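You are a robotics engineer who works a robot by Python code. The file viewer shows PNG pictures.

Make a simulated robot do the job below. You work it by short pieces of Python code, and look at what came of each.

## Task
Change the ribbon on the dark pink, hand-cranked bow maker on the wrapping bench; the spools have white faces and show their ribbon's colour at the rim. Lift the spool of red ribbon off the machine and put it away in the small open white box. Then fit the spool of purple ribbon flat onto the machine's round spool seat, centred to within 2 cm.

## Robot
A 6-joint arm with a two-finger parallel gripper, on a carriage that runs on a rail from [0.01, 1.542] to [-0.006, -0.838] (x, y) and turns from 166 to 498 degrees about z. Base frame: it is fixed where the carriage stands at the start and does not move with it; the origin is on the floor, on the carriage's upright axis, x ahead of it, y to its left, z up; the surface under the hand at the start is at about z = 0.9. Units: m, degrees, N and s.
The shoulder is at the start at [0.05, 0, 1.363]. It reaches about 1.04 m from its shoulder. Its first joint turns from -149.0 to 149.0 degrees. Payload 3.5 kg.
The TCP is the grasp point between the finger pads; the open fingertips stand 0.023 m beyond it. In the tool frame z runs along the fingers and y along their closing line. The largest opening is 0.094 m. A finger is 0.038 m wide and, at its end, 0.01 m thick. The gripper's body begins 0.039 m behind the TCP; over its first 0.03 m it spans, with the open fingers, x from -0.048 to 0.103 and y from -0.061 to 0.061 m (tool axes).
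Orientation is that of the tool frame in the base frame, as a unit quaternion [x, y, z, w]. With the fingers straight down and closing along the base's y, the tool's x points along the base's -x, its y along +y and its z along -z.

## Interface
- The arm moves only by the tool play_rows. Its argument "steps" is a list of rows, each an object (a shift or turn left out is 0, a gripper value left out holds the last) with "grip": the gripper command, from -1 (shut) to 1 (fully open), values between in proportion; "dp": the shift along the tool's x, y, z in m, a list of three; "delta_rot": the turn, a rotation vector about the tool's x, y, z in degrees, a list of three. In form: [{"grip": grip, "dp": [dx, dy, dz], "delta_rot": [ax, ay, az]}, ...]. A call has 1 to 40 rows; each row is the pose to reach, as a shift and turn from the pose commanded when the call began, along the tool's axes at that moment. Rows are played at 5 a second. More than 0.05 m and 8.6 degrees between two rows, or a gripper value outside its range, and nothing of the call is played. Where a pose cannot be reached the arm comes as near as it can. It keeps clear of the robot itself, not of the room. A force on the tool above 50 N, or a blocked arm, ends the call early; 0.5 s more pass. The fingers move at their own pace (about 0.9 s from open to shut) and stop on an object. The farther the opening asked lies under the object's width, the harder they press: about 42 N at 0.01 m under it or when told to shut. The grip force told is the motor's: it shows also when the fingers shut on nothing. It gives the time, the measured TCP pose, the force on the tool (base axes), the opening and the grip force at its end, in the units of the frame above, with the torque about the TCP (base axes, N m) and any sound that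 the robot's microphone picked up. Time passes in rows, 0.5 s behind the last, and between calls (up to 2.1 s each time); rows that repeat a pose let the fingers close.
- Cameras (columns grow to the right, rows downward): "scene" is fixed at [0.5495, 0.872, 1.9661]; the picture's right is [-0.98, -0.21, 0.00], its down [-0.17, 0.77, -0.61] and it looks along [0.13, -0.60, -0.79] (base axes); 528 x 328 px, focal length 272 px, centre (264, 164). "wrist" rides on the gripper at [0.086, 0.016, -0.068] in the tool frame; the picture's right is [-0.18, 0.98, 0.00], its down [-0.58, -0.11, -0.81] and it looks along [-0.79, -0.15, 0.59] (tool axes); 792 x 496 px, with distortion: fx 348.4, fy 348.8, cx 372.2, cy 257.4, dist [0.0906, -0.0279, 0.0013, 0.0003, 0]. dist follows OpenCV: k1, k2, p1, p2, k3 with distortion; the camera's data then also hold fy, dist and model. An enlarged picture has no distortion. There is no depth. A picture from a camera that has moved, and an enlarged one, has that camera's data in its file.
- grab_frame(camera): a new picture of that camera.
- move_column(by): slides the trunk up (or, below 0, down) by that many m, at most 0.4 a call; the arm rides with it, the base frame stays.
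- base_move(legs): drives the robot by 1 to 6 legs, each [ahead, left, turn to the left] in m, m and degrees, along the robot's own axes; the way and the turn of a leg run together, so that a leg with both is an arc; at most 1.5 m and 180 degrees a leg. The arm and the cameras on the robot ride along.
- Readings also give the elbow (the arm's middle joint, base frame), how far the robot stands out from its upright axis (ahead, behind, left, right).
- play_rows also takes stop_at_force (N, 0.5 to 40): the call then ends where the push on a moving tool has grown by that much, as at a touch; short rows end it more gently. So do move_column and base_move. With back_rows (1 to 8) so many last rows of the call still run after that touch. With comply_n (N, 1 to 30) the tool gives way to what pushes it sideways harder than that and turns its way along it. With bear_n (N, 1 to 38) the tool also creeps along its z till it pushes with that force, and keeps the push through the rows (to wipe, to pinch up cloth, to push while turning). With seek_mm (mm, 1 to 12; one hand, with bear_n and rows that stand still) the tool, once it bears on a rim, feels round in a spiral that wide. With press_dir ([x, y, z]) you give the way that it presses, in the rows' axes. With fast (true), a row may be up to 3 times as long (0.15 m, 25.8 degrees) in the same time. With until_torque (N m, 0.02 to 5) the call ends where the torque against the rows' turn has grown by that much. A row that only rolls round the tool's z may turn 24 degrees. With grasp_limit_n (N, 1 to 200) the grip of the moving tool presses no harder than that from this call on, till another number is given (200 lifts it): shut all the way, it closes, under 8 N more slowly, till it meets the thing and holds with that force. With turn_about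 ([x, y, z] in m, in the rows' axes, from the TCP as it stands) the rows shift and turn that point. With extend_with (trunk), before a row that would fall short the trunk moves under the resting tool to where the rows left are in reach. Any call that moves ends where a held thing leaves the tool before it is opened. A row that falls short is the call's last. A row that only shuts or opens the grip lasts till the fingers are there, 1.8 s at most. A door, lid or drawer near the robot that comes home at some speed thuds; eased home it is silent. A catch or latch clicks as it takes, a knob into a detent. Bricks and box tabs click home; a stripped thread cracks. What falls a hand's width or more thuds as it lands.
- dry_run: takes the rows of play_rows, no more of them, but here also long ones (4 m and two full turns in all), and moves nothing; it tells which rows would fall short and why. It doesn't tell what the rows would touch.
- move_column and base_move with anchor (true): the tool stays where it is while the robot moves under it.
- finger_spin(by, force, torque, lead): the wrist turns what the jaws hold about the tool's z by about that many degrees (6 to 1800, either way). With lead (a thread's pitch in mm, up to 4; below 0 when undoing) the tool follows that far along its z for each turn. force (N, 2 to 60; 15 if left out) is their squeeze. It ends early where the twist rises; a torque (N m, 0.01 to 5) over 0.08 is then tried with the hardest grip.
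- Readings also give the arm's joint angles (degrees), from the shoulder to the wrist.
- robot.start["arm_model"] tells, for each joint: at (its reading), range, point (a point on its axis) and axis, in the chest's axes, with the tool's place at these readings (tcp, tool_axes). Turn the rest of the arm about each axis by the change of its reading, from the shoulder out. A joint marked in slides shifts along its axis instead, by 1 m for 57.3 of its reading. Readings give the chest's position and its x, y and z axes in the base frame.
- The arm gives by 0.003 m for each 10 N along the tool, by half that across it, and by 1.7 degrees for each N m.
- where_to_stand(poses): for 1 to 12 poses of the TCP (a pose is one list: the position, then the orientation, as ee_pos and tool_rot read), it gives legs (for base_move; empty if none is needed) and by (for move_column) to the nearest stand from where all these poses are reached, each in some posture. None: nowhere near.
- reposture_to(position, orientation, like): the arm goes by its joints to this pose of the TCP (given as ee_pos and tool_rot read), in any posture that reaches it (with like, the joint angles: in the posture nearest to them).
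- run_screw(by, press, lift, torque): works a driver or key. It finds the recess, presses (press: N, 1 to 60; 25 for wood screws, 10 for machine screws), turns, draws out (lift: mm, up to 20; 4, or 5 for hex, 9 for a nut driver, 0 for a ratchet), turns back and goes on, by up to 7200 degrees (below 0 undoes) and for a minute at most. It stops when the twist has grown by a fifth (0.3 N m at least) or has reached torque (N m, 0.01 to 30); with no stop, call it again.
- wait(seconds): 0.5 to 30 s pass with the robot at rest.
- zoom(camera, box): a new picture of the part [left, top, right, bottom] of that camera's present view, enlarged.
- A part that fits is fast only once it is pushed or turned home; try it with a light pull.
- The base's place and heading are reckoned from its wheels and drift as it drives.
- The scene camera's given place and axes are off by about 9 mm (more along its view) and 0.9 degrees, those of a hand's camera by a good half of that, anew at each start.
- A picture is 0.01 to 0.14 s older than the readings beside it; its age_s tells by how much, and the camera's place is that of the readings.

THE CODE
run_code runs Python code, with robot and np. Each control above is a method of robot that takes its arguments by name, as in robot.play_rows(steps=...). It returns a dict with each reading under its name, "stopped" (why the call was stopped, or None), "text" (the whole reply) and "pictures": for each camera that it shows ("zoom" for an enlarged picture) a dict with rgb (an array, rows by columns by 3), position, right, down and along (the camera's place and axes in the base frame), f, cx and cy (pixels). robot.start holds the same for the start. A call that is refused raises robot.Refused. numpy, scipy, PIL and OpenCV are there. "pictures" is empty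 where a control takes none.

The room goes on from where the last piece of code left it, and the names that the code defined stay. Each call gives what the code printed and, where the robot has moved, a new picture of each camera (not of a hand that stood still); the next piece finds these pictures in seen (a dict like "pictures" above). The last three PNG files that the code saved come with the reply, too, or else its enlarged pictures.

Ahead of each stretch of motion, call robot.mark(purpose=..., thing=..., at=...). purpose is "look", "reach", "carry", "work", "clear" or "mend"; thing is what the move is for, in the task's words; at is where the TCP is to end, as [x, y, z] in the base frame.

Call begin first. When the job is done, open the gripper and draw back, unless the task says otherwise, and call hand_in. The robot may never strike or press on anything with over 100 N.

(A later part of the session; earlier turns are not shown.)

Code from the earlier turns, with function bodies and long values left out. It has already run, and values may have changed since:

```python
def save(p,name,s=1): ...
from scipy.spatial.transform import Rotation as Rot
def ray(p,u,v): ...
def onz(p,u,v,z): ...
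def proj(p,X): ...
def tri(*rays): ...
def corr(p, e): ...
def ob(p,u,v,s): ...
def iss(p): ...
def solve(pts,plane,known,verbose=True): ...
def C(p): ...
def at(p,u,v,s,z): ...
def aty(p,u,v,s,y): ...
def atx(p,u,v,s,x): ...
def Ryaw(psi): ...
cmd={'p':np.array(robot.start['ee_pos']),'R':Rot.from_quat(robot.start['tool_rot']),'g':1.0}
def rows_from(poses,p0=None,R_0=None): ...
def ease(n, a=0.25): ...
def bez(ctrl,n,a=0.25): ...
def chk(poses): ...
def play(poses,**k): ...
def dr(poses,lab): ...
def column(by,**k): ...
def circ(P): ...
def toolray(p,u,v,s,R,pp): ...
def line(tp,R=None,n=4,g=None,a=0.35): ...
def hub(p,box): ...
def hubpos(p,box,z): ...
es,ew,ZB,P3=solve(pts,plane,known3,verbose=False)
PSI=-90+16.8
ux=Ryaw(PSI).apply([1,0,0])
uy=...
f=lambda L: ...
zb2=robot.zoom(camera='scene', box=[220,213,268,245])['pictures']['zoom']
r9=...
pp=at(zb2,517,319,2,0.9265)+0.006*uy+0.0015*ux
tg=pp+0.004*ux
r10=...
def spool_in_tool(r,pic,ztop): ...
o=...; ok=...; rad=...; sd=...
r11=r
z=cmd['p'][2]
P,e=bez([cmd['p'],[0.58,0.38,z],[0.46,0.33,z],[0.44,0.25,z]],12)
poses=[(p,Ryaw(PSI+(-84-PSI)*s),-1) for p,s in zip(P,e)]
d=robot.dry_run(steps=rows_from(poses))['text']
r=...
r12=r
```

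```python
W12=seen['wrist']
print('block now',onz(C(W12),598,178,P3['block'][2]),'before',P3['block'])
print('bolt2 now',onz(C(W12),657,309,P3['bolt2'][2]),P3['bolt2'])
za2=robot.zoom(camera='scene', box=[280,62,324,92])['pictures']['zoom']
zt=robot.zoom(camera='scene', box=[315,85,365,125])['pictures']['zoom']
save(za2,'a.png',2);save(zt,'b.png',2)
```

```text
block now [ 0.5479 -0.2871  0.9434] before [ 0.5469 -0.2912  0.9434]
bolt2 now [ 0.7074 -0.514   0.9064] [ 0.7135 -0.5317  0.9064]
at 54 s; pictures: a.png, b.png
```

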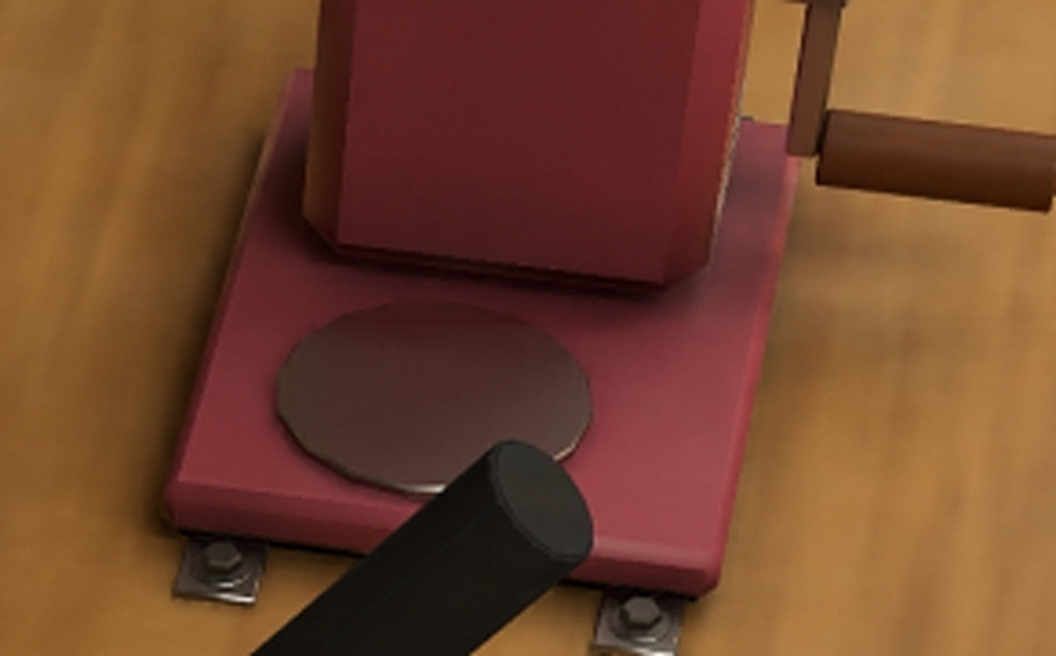

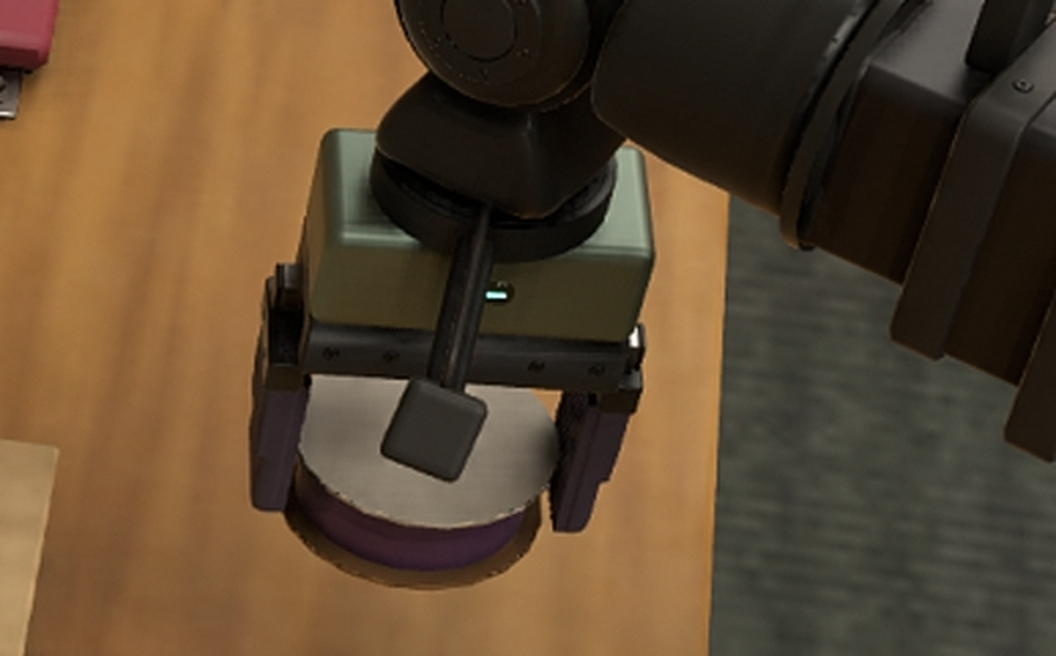

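```python
Rm=Rot.from_quat(r12['tool_rot'])
cmd['p']=np.array(r12['ee_pos']);cmd['R']=Ryaw(np.degrees(np.arctan2(*Rm.apply([1,0,0])[[1,0]]))-180);z=cmd['p'][2]
y0=np.degrees(np.arctan2(*Rm.apply([1,0,0])[[1,0]]))-180
P,e=bez([cmd['p'],[0.53,-0.39,z],[0.645,-0.49,z],[0.665,-0.589,z]],15)
poses=[(p,Ryaw(y0+(-90-y0)*s),-1) for p,s in zip(P,e)];chk(poses)
d=robot.dry_run(steps=rows_from(poses))['text'];print(d)
if 'every row' in d:
    r=play(poses);r13=r
    wa=robot.zoom(camera='wrist', box=[150,0,650,310])['pictures']['zoom']
    zu=robot.zoom(camera='scene', box=[275,42,335,92])['pictures']['zoom']
    save(wa,'a.png',2);save(zu,'b.png',3)
```

```text
n 15 max step 0.03480325163397163 max rot 0.4816758293266241
every row is in reach
clock: 55.9
ee_pos: [0.4939, -0.3213, 1.0176]
tool_rot: [0.678, 0.735, 0.0, -0.001]
wrist_force: [0.7, 0.2, 0.1]
moment: [-0.01, 0.02, 0.01]
width: 0.0821
gripper_force: 19.9
joint angles: [32.3, 0.0, 3.8, 3.6, 0.0, -90.2, 52.9]
elbow: [0.4108, -0.2673, 1.1897]
out of reach, approached as far as the arm can: row 5 (row 5: the arm can't take that pose from this posture; short by 0.023 m and 0.0 degrees)
joints allow a turn about the tool's z of: [120.0, -220.0]
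trunk travel left (down, up): [-0.716, 0.254]
robot x, y, heading: [0.0018, -0.0393, -0.3]
stands out: [0.554, 0.287, 1.788, 1.012]
chest position: [-0.0003, -0.0362, 1.1911]
chest axes: [[1.0, -0.0061, -0.0001], [0.0061, 1.0, 0.0], [0.0001, 0.0, 1.0]]
at 56 s; pictures: scene, wrist, a.png, b.png
```

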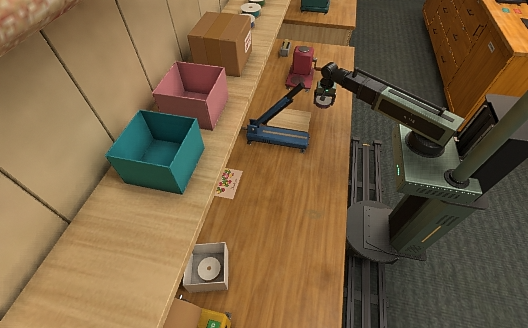

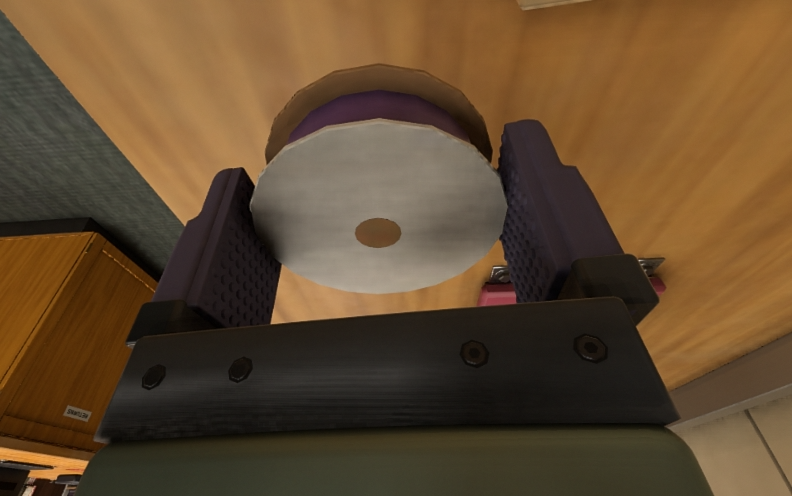

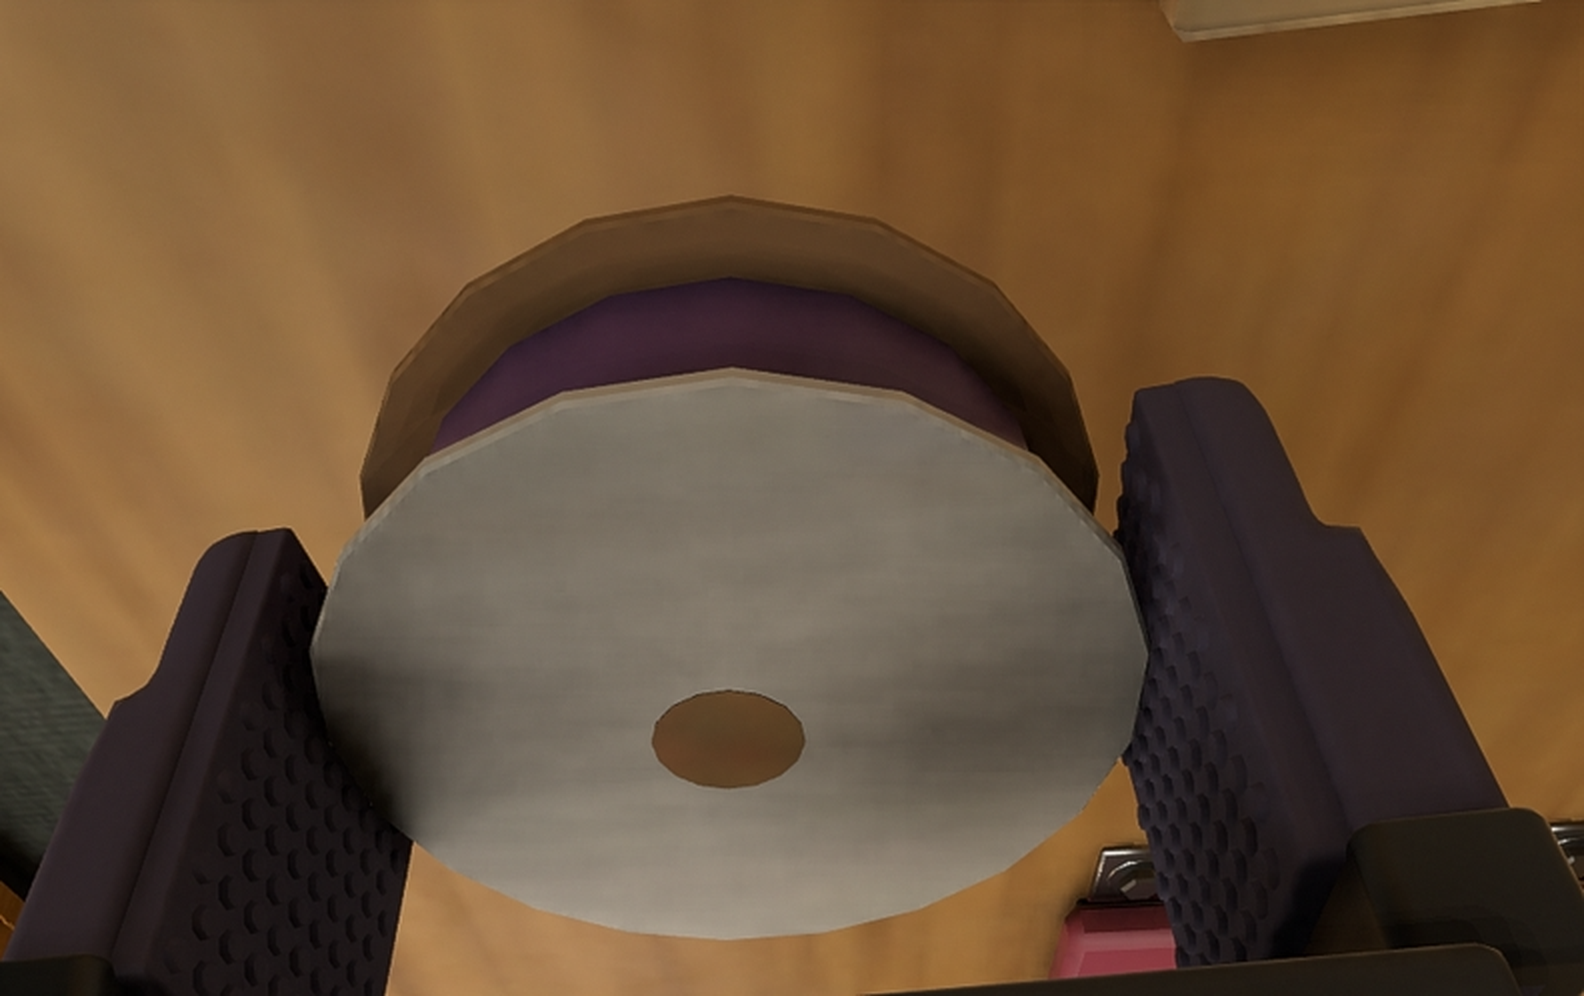

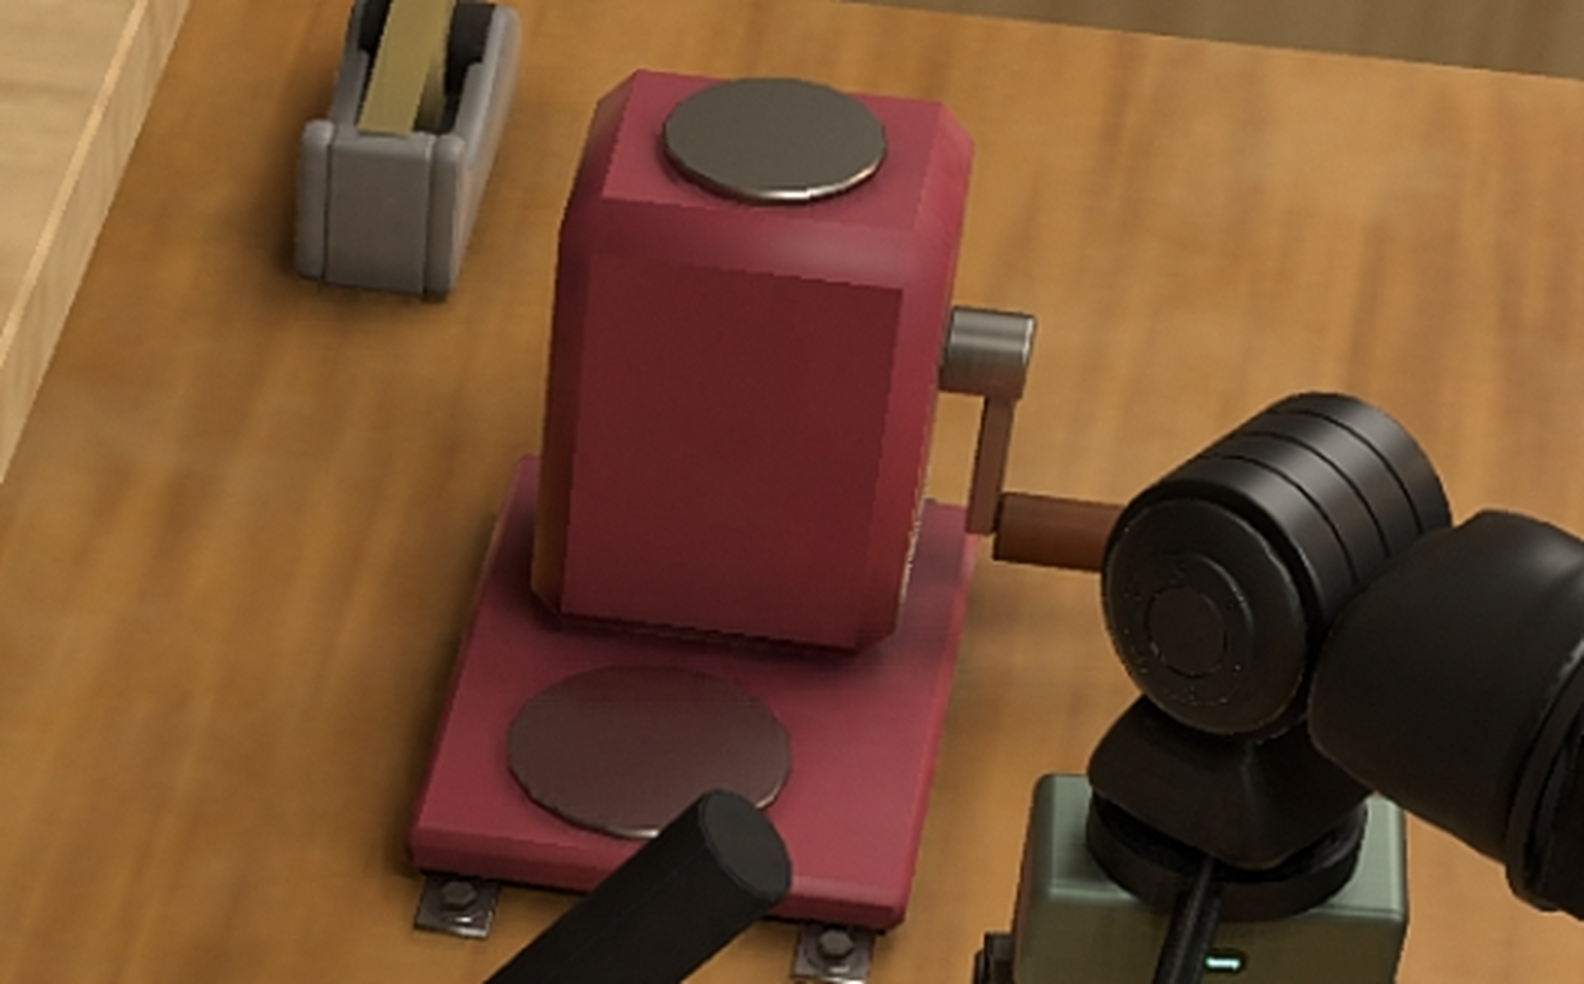

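```python
import re
Rm=Rot.from_quat(r13['tool_rot']);y0=np.degrees(np.arctan2(*Rm.apply([1,0,0])[[1,0]]))-180
cmd['p']=np.array(r13['ee_pos']);cmd['R']=Ryaw(y0);z=cmd['p'][2]
def reach_ok(poses):
    t=robot.dry_run(steps=rows_from(poses))['text'];return 'every row' in t,t
for lab,xy,yy in (('here',cmd['p'][:2]+[.003,-.004],y0),('mid',[0.59,-0.45],-88),('end',[0.665,-0.589],-90)):
    print(lab,[(dz,int(reach_ok([(np.r_[xy,z+dz/1000],Ryaw(yy),-1)])[0])) for dz in (-4,-3,-2,-1.5,-1,-.5,0,.5,1,1.5,2,3,4)])
print('bolt1 tab corner',at(wa,1102,848,2,0.9008),P3['tab1'],'block',at(wa,1186,41,2,P3['block'][2]),P3['block'])
```

```text
here [(-4, 0), (-3, 1), (-2, 1), (-1.5, 1), (-1, 1), (-0.5, 1), (0, 1), (0.5, 1), (1, 1), (1.5, 1), (2, 0), (3, 0), (4, 0)]
mid [(-4, 0), (-3, 1), (-2, 1), (-1.5, 1), (-1, 1), (-0.5, 1), (0, 1), (0.5, 1), (1, 1), (1.5, 0), (2, 0), (3, 0), (4, 0)]
end [(-4, 0), (-3, 0), (-2, 1), (-1.5, 1), (-1, 1), (-0.5, 1), (0, 1), (0.5, 1), (1, 1), (1.5, 1), (2, 1), (3, 0), (4, 0)]
bolt1 tab corner [ 0.5818 -0.5145  0.9008] [ 0.5823 -0.52    0.9008] block [ 0.5471 -0.2905  0.9434] [ 0.5469 -0.2912  0.9434]
at 56 s; pictures: scene, wrist
```

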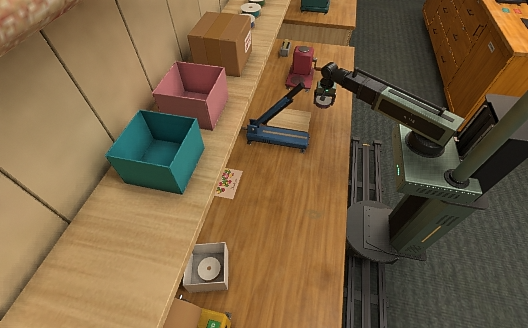

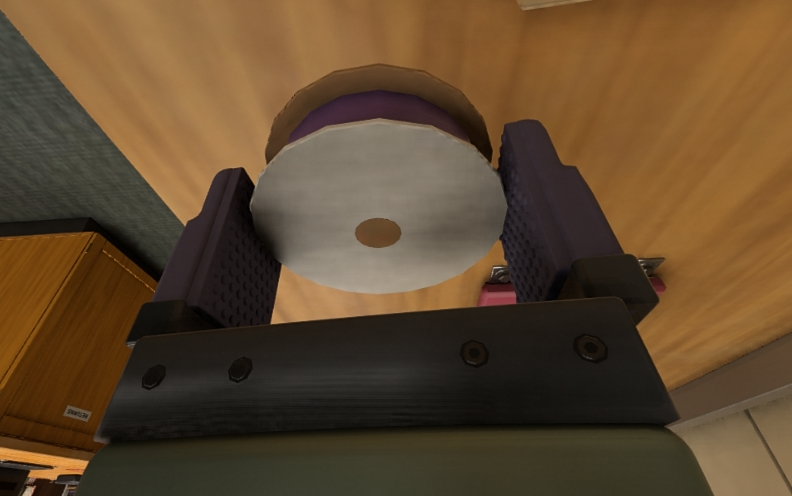

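```python
P,e=bez([cmd['p'],[0.56,-0.42,z-0.001],[0.65,-0.50,z-0.0008],[0.6645,-0.590,z-0.0003]],14)
P[:,2]=np.interp(e,[0,0.1,0.6,1],[z,z-0.0008,z-0.0008,z-0.0003])
poses=[(p,Ryaw(y0+(-90-y0)*s),-1) for p,s in zip(P,e)];chk(poses)
ok,t=reach_ok(poses);print(t)
if ok:
    r=play(poses);r14=r
    wa=robot.zoom(camera='wrist', box=[150,0,650,310])['pictures']['zoom']
    zu=robot.zoom(camera='scene', box=[275,42,335,92])['pictures']['zoom']
    save(wa,'a.png',2);save(zu,'b.png',3)
```

```text
n 14 max step 0.028437417850004535 max rot 0.4091623391644738
every row is in reach
clock: 59.2
ee_pos: [0.6631, -0.5914, 1.018]
tool_rot: [0.708, 0.707, -0.003, 0.0]
wrist_force: [0.6, -0.4, -0.8]
moment: [0.03, 0.01, -0.02]
width: 0.0821
gripper_force: 20.3
joint angles: [41.7, 0.0, 12.3, 12.1, -0.3, -90.0, 48.0]
elbow: [0.5946, -0.523, 1.192]
joints allow a turn about the tool's z of: [120.0, -220.0]
trunk travel left (down, up): [-0.716, 0.254]
robot x, y, heading: [0.0018, -0.0393, -0.3]
stands out: [0.722, 0.287, 1.788, 1.012]
chest position: [-0.0004, -0.0361, 1.1911]
chest axes: [[1.0, -0.0061, 0.0], [0.0061, 1.0, -0.0001], [0.0, 0.0001, 1.0]]
at 59 s; pictures: scene, wrist, a.png, b.png
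```

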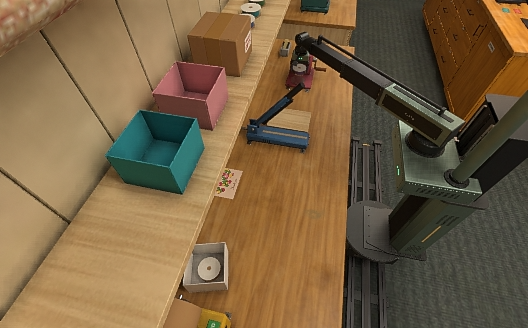

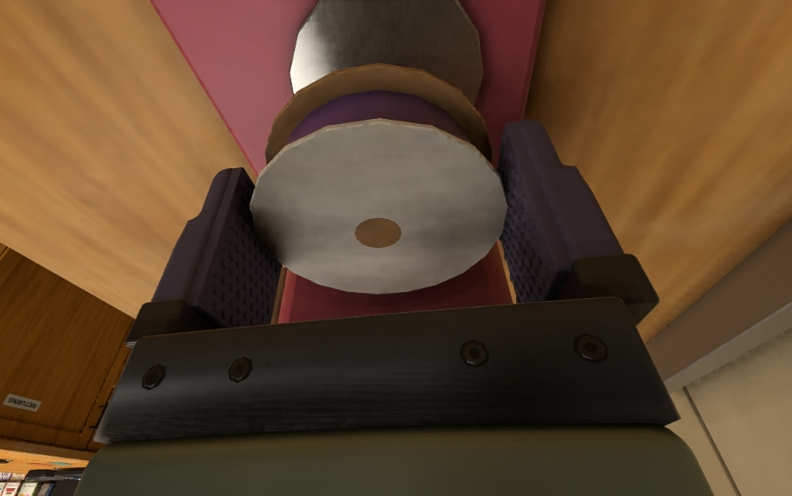

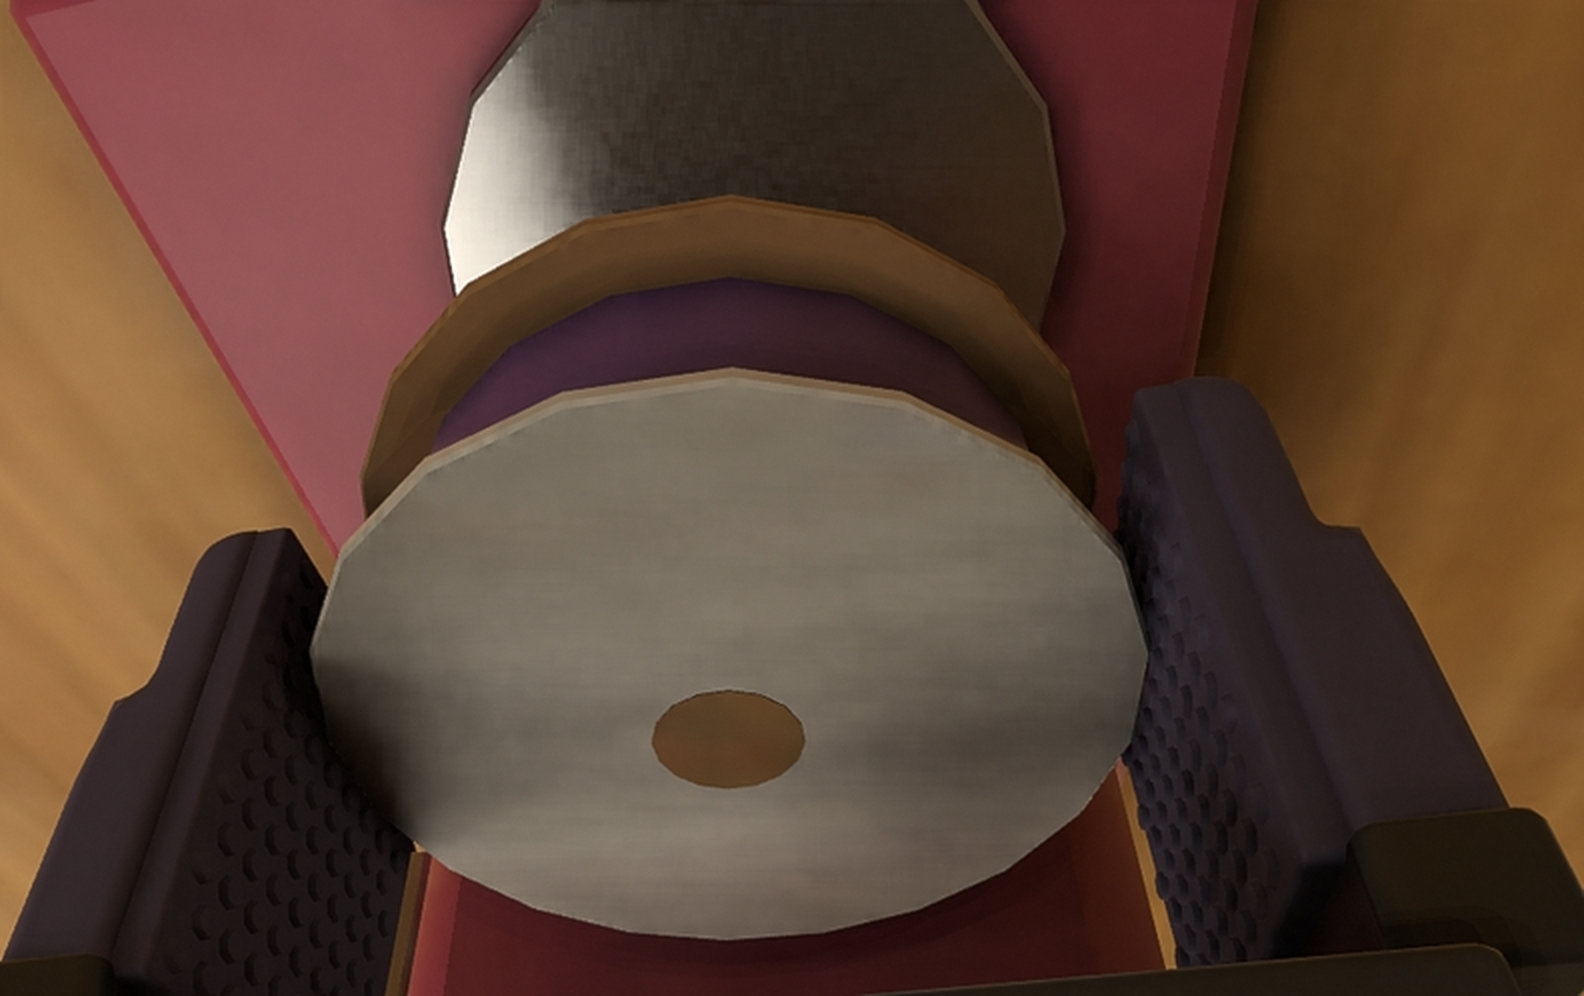

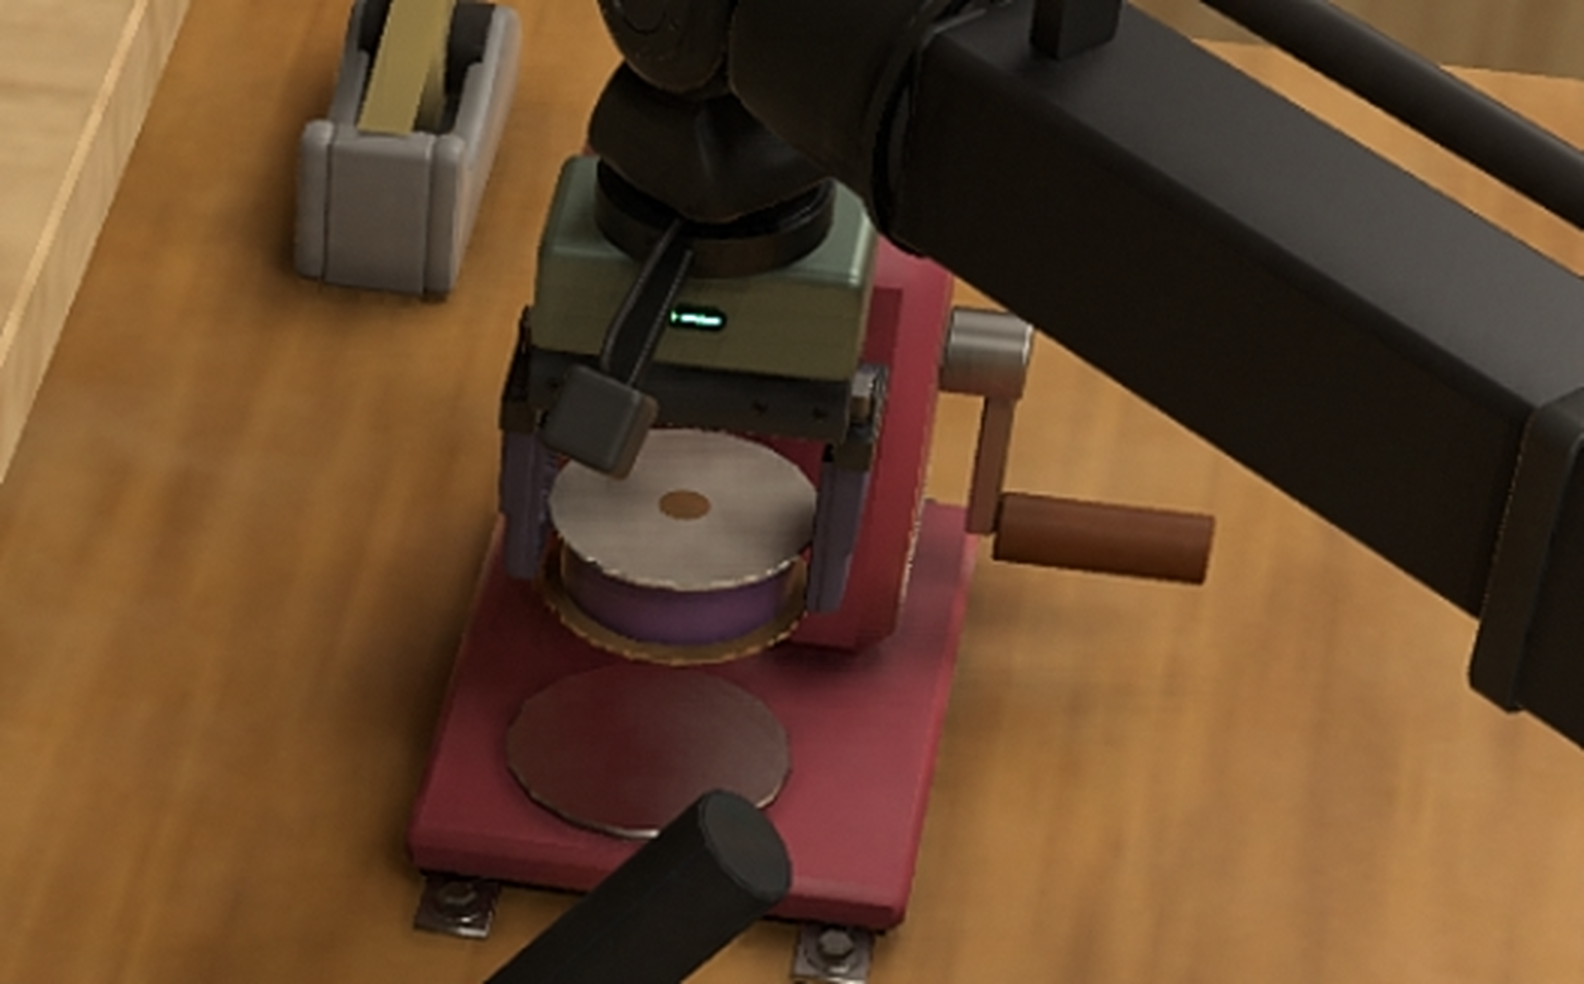

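```python
p14=np.array(r14['ee_pos'])
sc,srad,ssd=circ([at(wa,u,v,2,0.9235) for u,v in [(472,103),(443,228),(1047,106),(1065,228),(540,5),(977,5)]])
hc,hr,_=hubpos(seen['wrist'],[345,205,415,258],p14[2]-0.007)
print('seat',sc,srad,ssd,'spool',hc,hr,'diff',hc-sc)
if np.linalg.norm(hc-sc)<0.006:
    r=column(0.951-p14[2],stop_at_force=4);r15=r
    zv=robot.zoom(camera='scene', box=[280,55,328,92])['pictures']['zoom'];save(zv,'b.png',2.5)
```

```text
seat [ 0.6637 -0.5958] 0.045646842811238854 0.00011848853679221267 spool [ 0.6597 -0.5958] 0.007879977360166494 diff [-0.004   0.0001]
clock: 63.5
ee_pos: [0.6634, -0.5917, 0.9576]
tool_rot: [0.708, 0.707, -0.003, 0.0]
wrist_force: [1.6, -0.9, 1.7]
moment: [0.01, 0.0, 0.01]
width: 0.0821
gripper_force: 19.9
joint angles: [41.7, 0.0, 12.3, 12.1, -0.3, -90.0, 48.0]
elbow: [0.5905, -0.5222, 1.1276]
trunk travel left (down, up): [-0.654, 0.316]
robot x, y, heading: [0.0018, -0.0393, -0.3]
stands out: [0.722, 0.287, 1.788, 1.012]
chest position: [-0.0015, -0.0364, 1.1298]
chest axes: [[1.0, -0.0062, 0.0001], [0.0062, 1.0, -0.0001], [-0.0001, 0.0001, 1.0]]
stopped: the force on the tool changed by as much as was asked; the commanded pose is now the measured one
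at 64 s; pictures: scene, wrist, b.png
```

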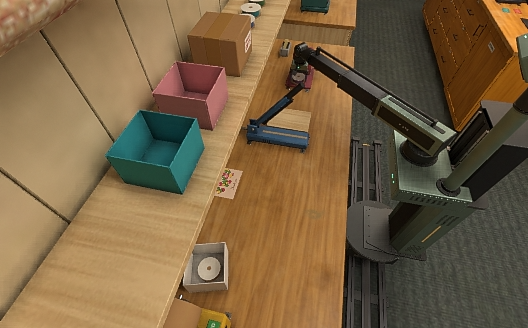

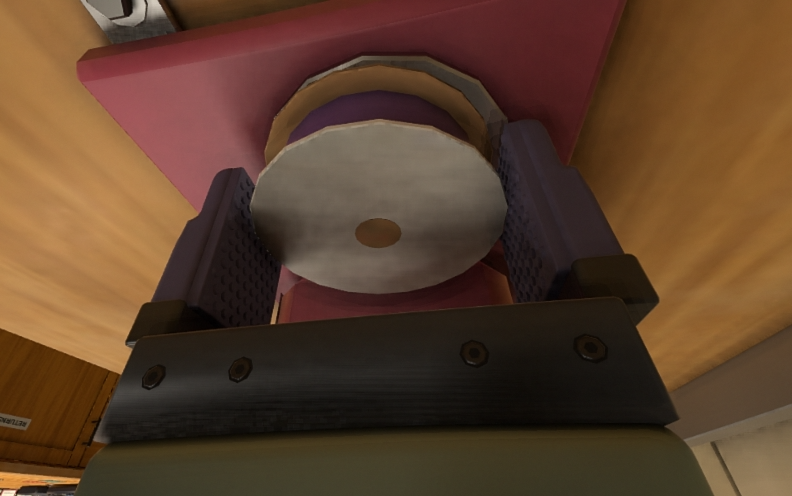

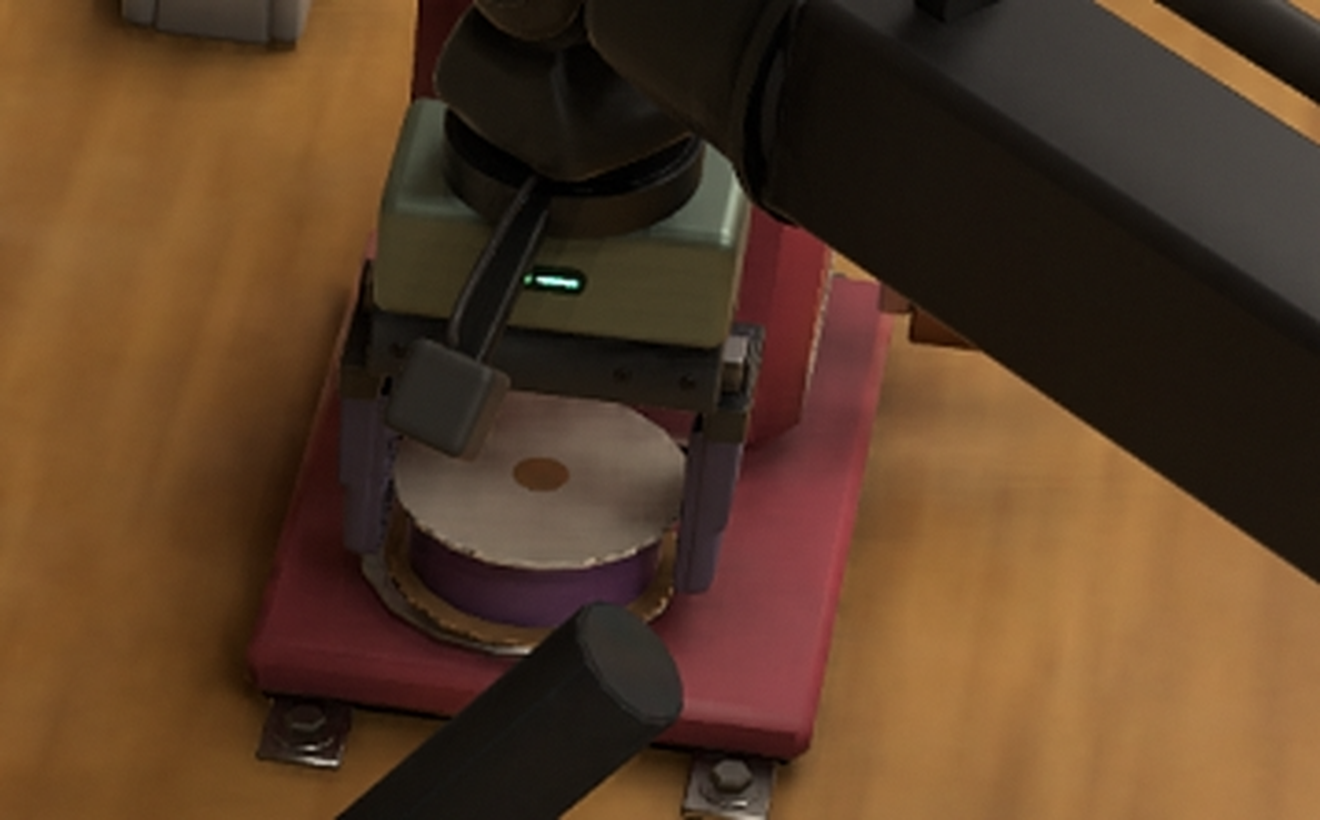

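```python
cmd['p']=np.array(r15['ee_pos']);cmd['R']=Ryaw(-90)
robot.mark(purpose='clear',thing='spool of purple ribbon',at=[0.52,-0.44,1.07])
r=play([(cmd['p'],cmd['R'],1.0)])
assert r['width']>0.09
r=column(0.11);r16=r
W16=robot.grab_frame(camera='wrist')['pictures']['wrist']
z=cmd['p'][2]
def window(xy):
    g=[dz for dz in np.arange(-5,5.1,0.5) if reach_ok([(np.r_[xy,z+dz/1000],cmd['R'],1)])[0]]
    return np.mean(g)/1000
d0=window(cmd['p'][:2]+[-.004,.006]);d1=window([0.52,-0.44]);print(d0,d1)
P,e=bez([cmd['p'],[0.62,-0.51,z],[0.52,-0.44,z]],9,0.3);P[:,2]=z+d0+(d1-d0)*e
poses=[(p,cmd['R'],1.0) for p in P];chk(poses)
ok,t=reach_ok(poses);print(t)
if ok: r=play(poses)
f1=robot.zoom(camera='scene', box=[280,62,324,92])['pictures']['zoom']
f2=robot.zoom(camera='scene', box=[178,236,240,298])['pictures']['zoom']
save(f1,'a.png',2);save(f2,'b.png',2);save(W16,'c.png',1.5)
```

```text
clock: 64.3
ee_pos: [0.6634, -0.5917, 0.9576]
tool_rot: [0.708, 0.707, -0.003, 0.0]
wrist_force: [-0.8, 0.3, -0.1]
mean force: [0.23, -0.36, 1.0]
moment: [0.0, 0.02, 0.02]
width: 0.094
gripper_force: 0.0
joint angles: [41.7, 0.0, 12.3, 12.1, -0.3, -90.0, 48.0]
elbow: [0.5905, -0.5222, 1.1276]
joints allow a turn about the tool's z of: [120.0, -220.0]
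trunk travel left (down, up): [-0.654, 0.316]
robot x, y, heading: [0.0018, -0.0393, -0.3]
stands out: [0.728, 0.287, 1.788, 1.012]
chest position: [-0.0013, -0.0365, 1.1299]
chest axes: [[1.0, -0.0061, 0.0], [0.0061, 1.0, 0.0], [0.0, 0.0, 1.0]]
clock: 65.9
ee_pos: [0.6623, -0.5907, 1.0683]
tool_rot: [0.708, 0.707, -0.003, 0.0]
wrist_force: [0.0, 0.5, 0.0]
moment: [0.01, -0.01, 0.03]
width: 0.094
gripper_force: 0.1
joint angles: [41.8, 0.0, 12.3, 12.1, -0.3, -90.0, 48.0]
elbow: [0.5879, -0.52, 1.2401]
trunk travel left (down, up): [-0.764, 0.206]
robot x, y, heading: [0.0018, -0.0393, -0.3]
stands out: [0.728, 0.287, 1.788, 1.012]
chest position: [-0.0007, -0.0361, 1.2415]
chest axes: [[1.0, -0.0061, 0.0002], [0.0061, 1.0, -0.0001], [-0.0002, 0.0001, 1.0]]
-0.00025 0.00075
n 9 max step 0.03026179026885142 max rot 0.0
every row is in reach
clock: 68.3
ee_pos: [0.5201, -0.4395, 1.0675]
tool_rot: [0.708, 0.707, -0.003, 0.0]
wrist_force: [-0.3, -0.3, 0.8]
moment: [-0.01, 0.02, -0.01]
width: 0.094
gripper_force: 0.0
joint angles: [40.2, 0.0, 6.4, 6.2, -0.3, -90.0, 49.6]
elbow: [0.4443, -0.3742, 1.2416]
joints allow a turn about the tool's z of: [120.0, -220.0]
trunk travel left (down, up): [-0.764, 0.206]
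robot x, y, heading: [0.0018, -0.0393, -0.3]
stands out: [0.584, 0.287, 1.788, 1.012]
chest position: [0.0, -0.0362, 1.2395]
chest axes: [[1.0, -0.0061, 0.0], [0.0061, 1.0, 0.0], [0.0, 0.0, 1.0]]
at 68 s; pictures: scene, wrist, a.png, b.png, c.png
```

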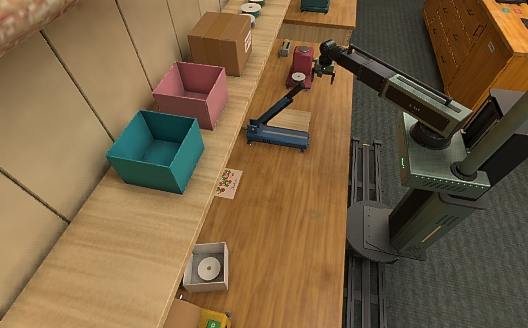

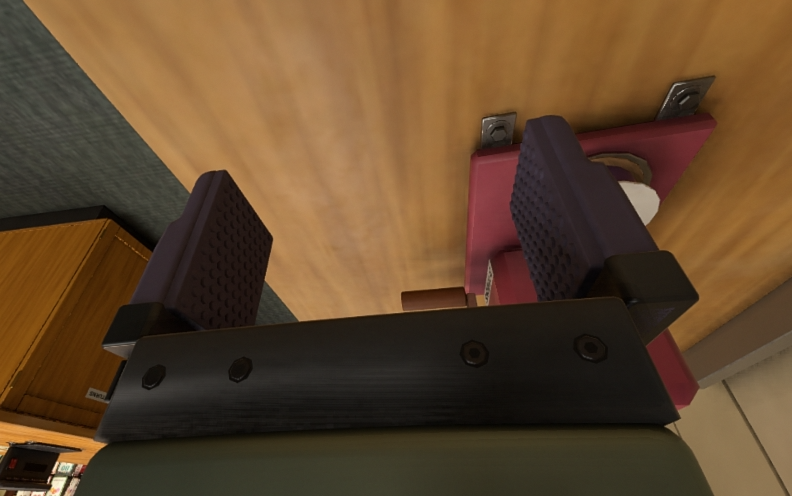

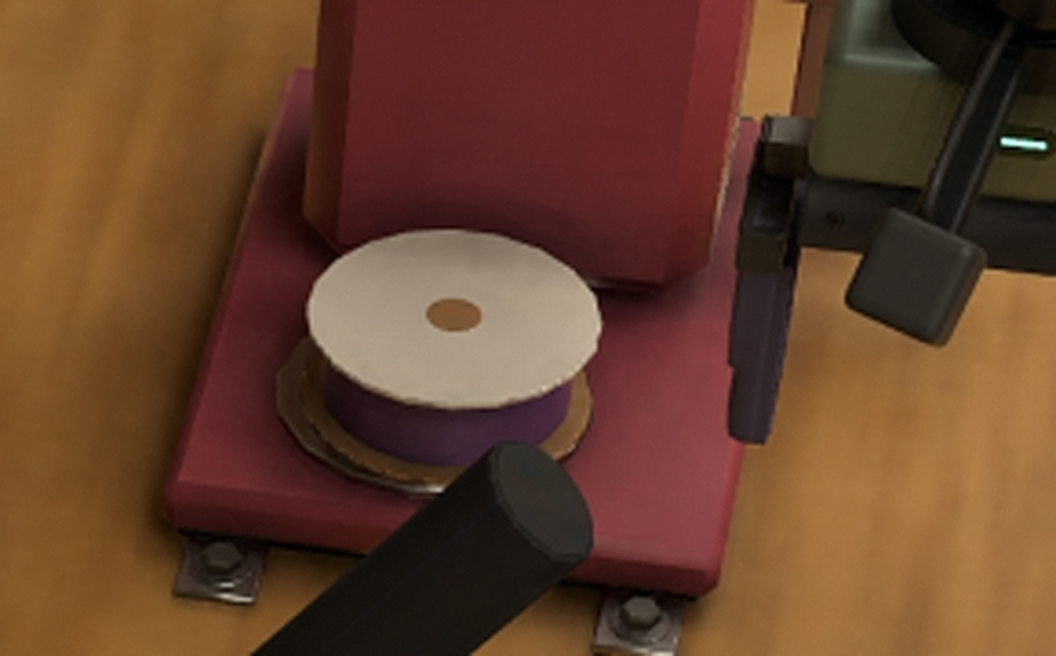

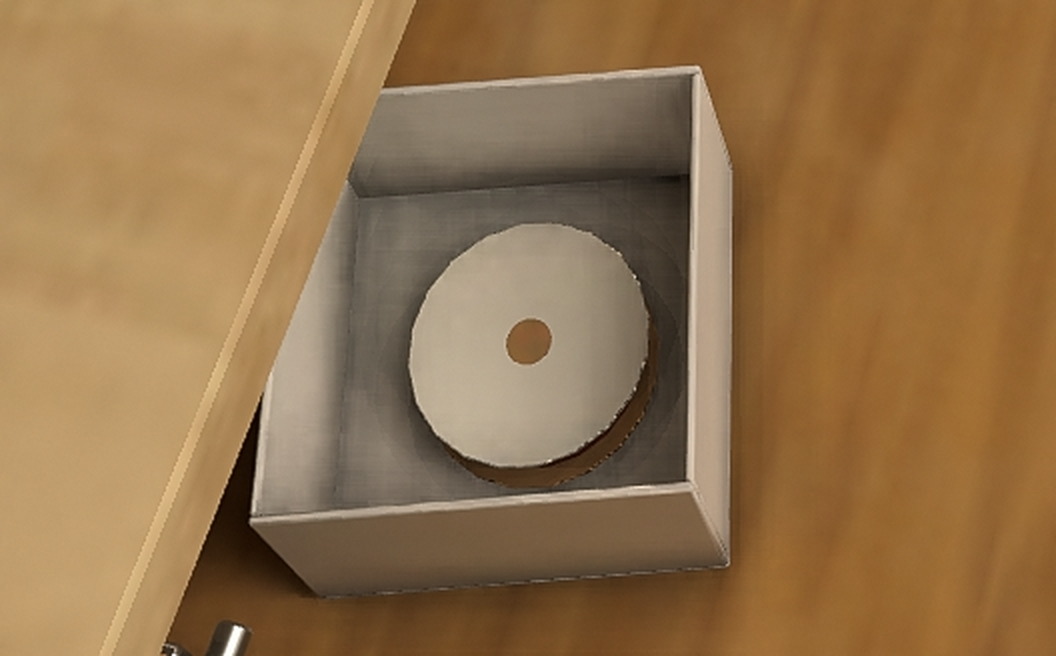

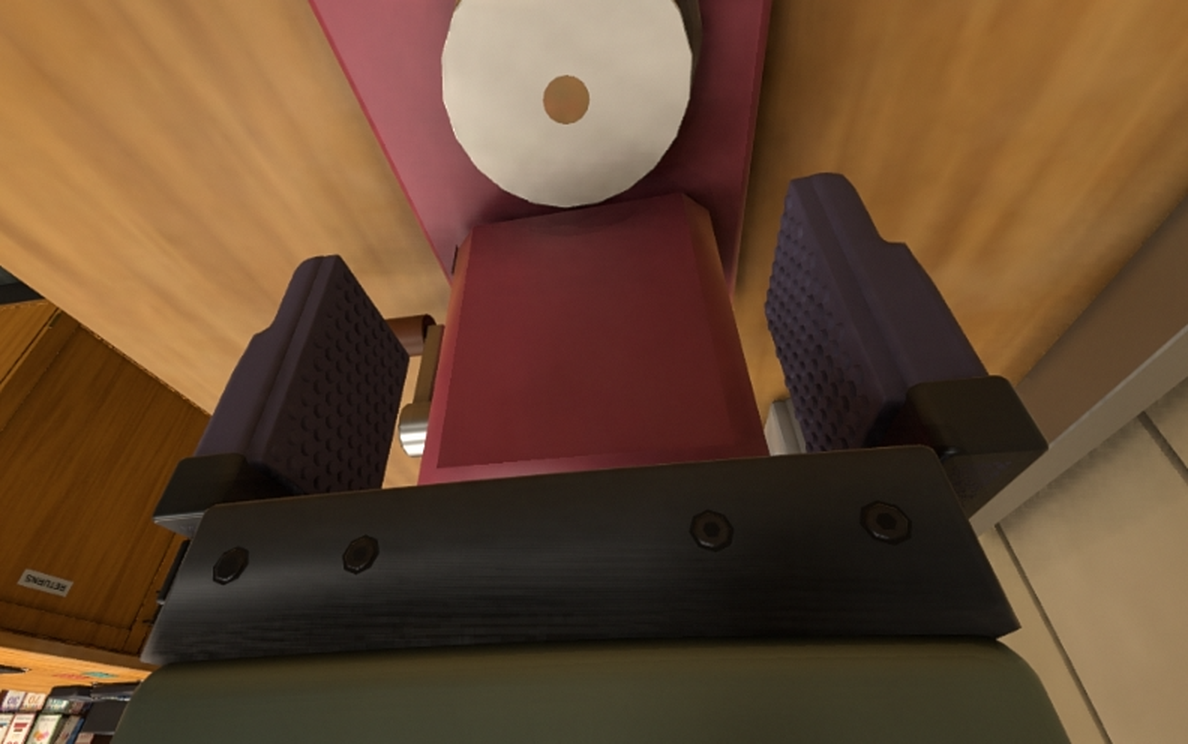

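```python
sp=at(f1,453,314,2,0.950)
st=circ([at(za2,u,v,2,0.9235) for u,v in [(277,395),(286,366),(315,333),(365,309),(430,301),(500,311),(555,337),(585,372),(592,408),(575,445),(410,488),(345,473),(298,443)]])
print(sp,st,'offset',np.linalg.norm(sp[:2]-st[0]))
```

```text
[ 0.6614 -0.5961  0.95  ] (array([ 0.6636, -0.5949]), np.float64(0.04524016671340194), np.float64(0.0007029373350817036)) offset 0.0025897944277986904
at 68 s; pictures: none, as the robot has not moved
```

Request:
hand_in()

```text
Handed in.
```

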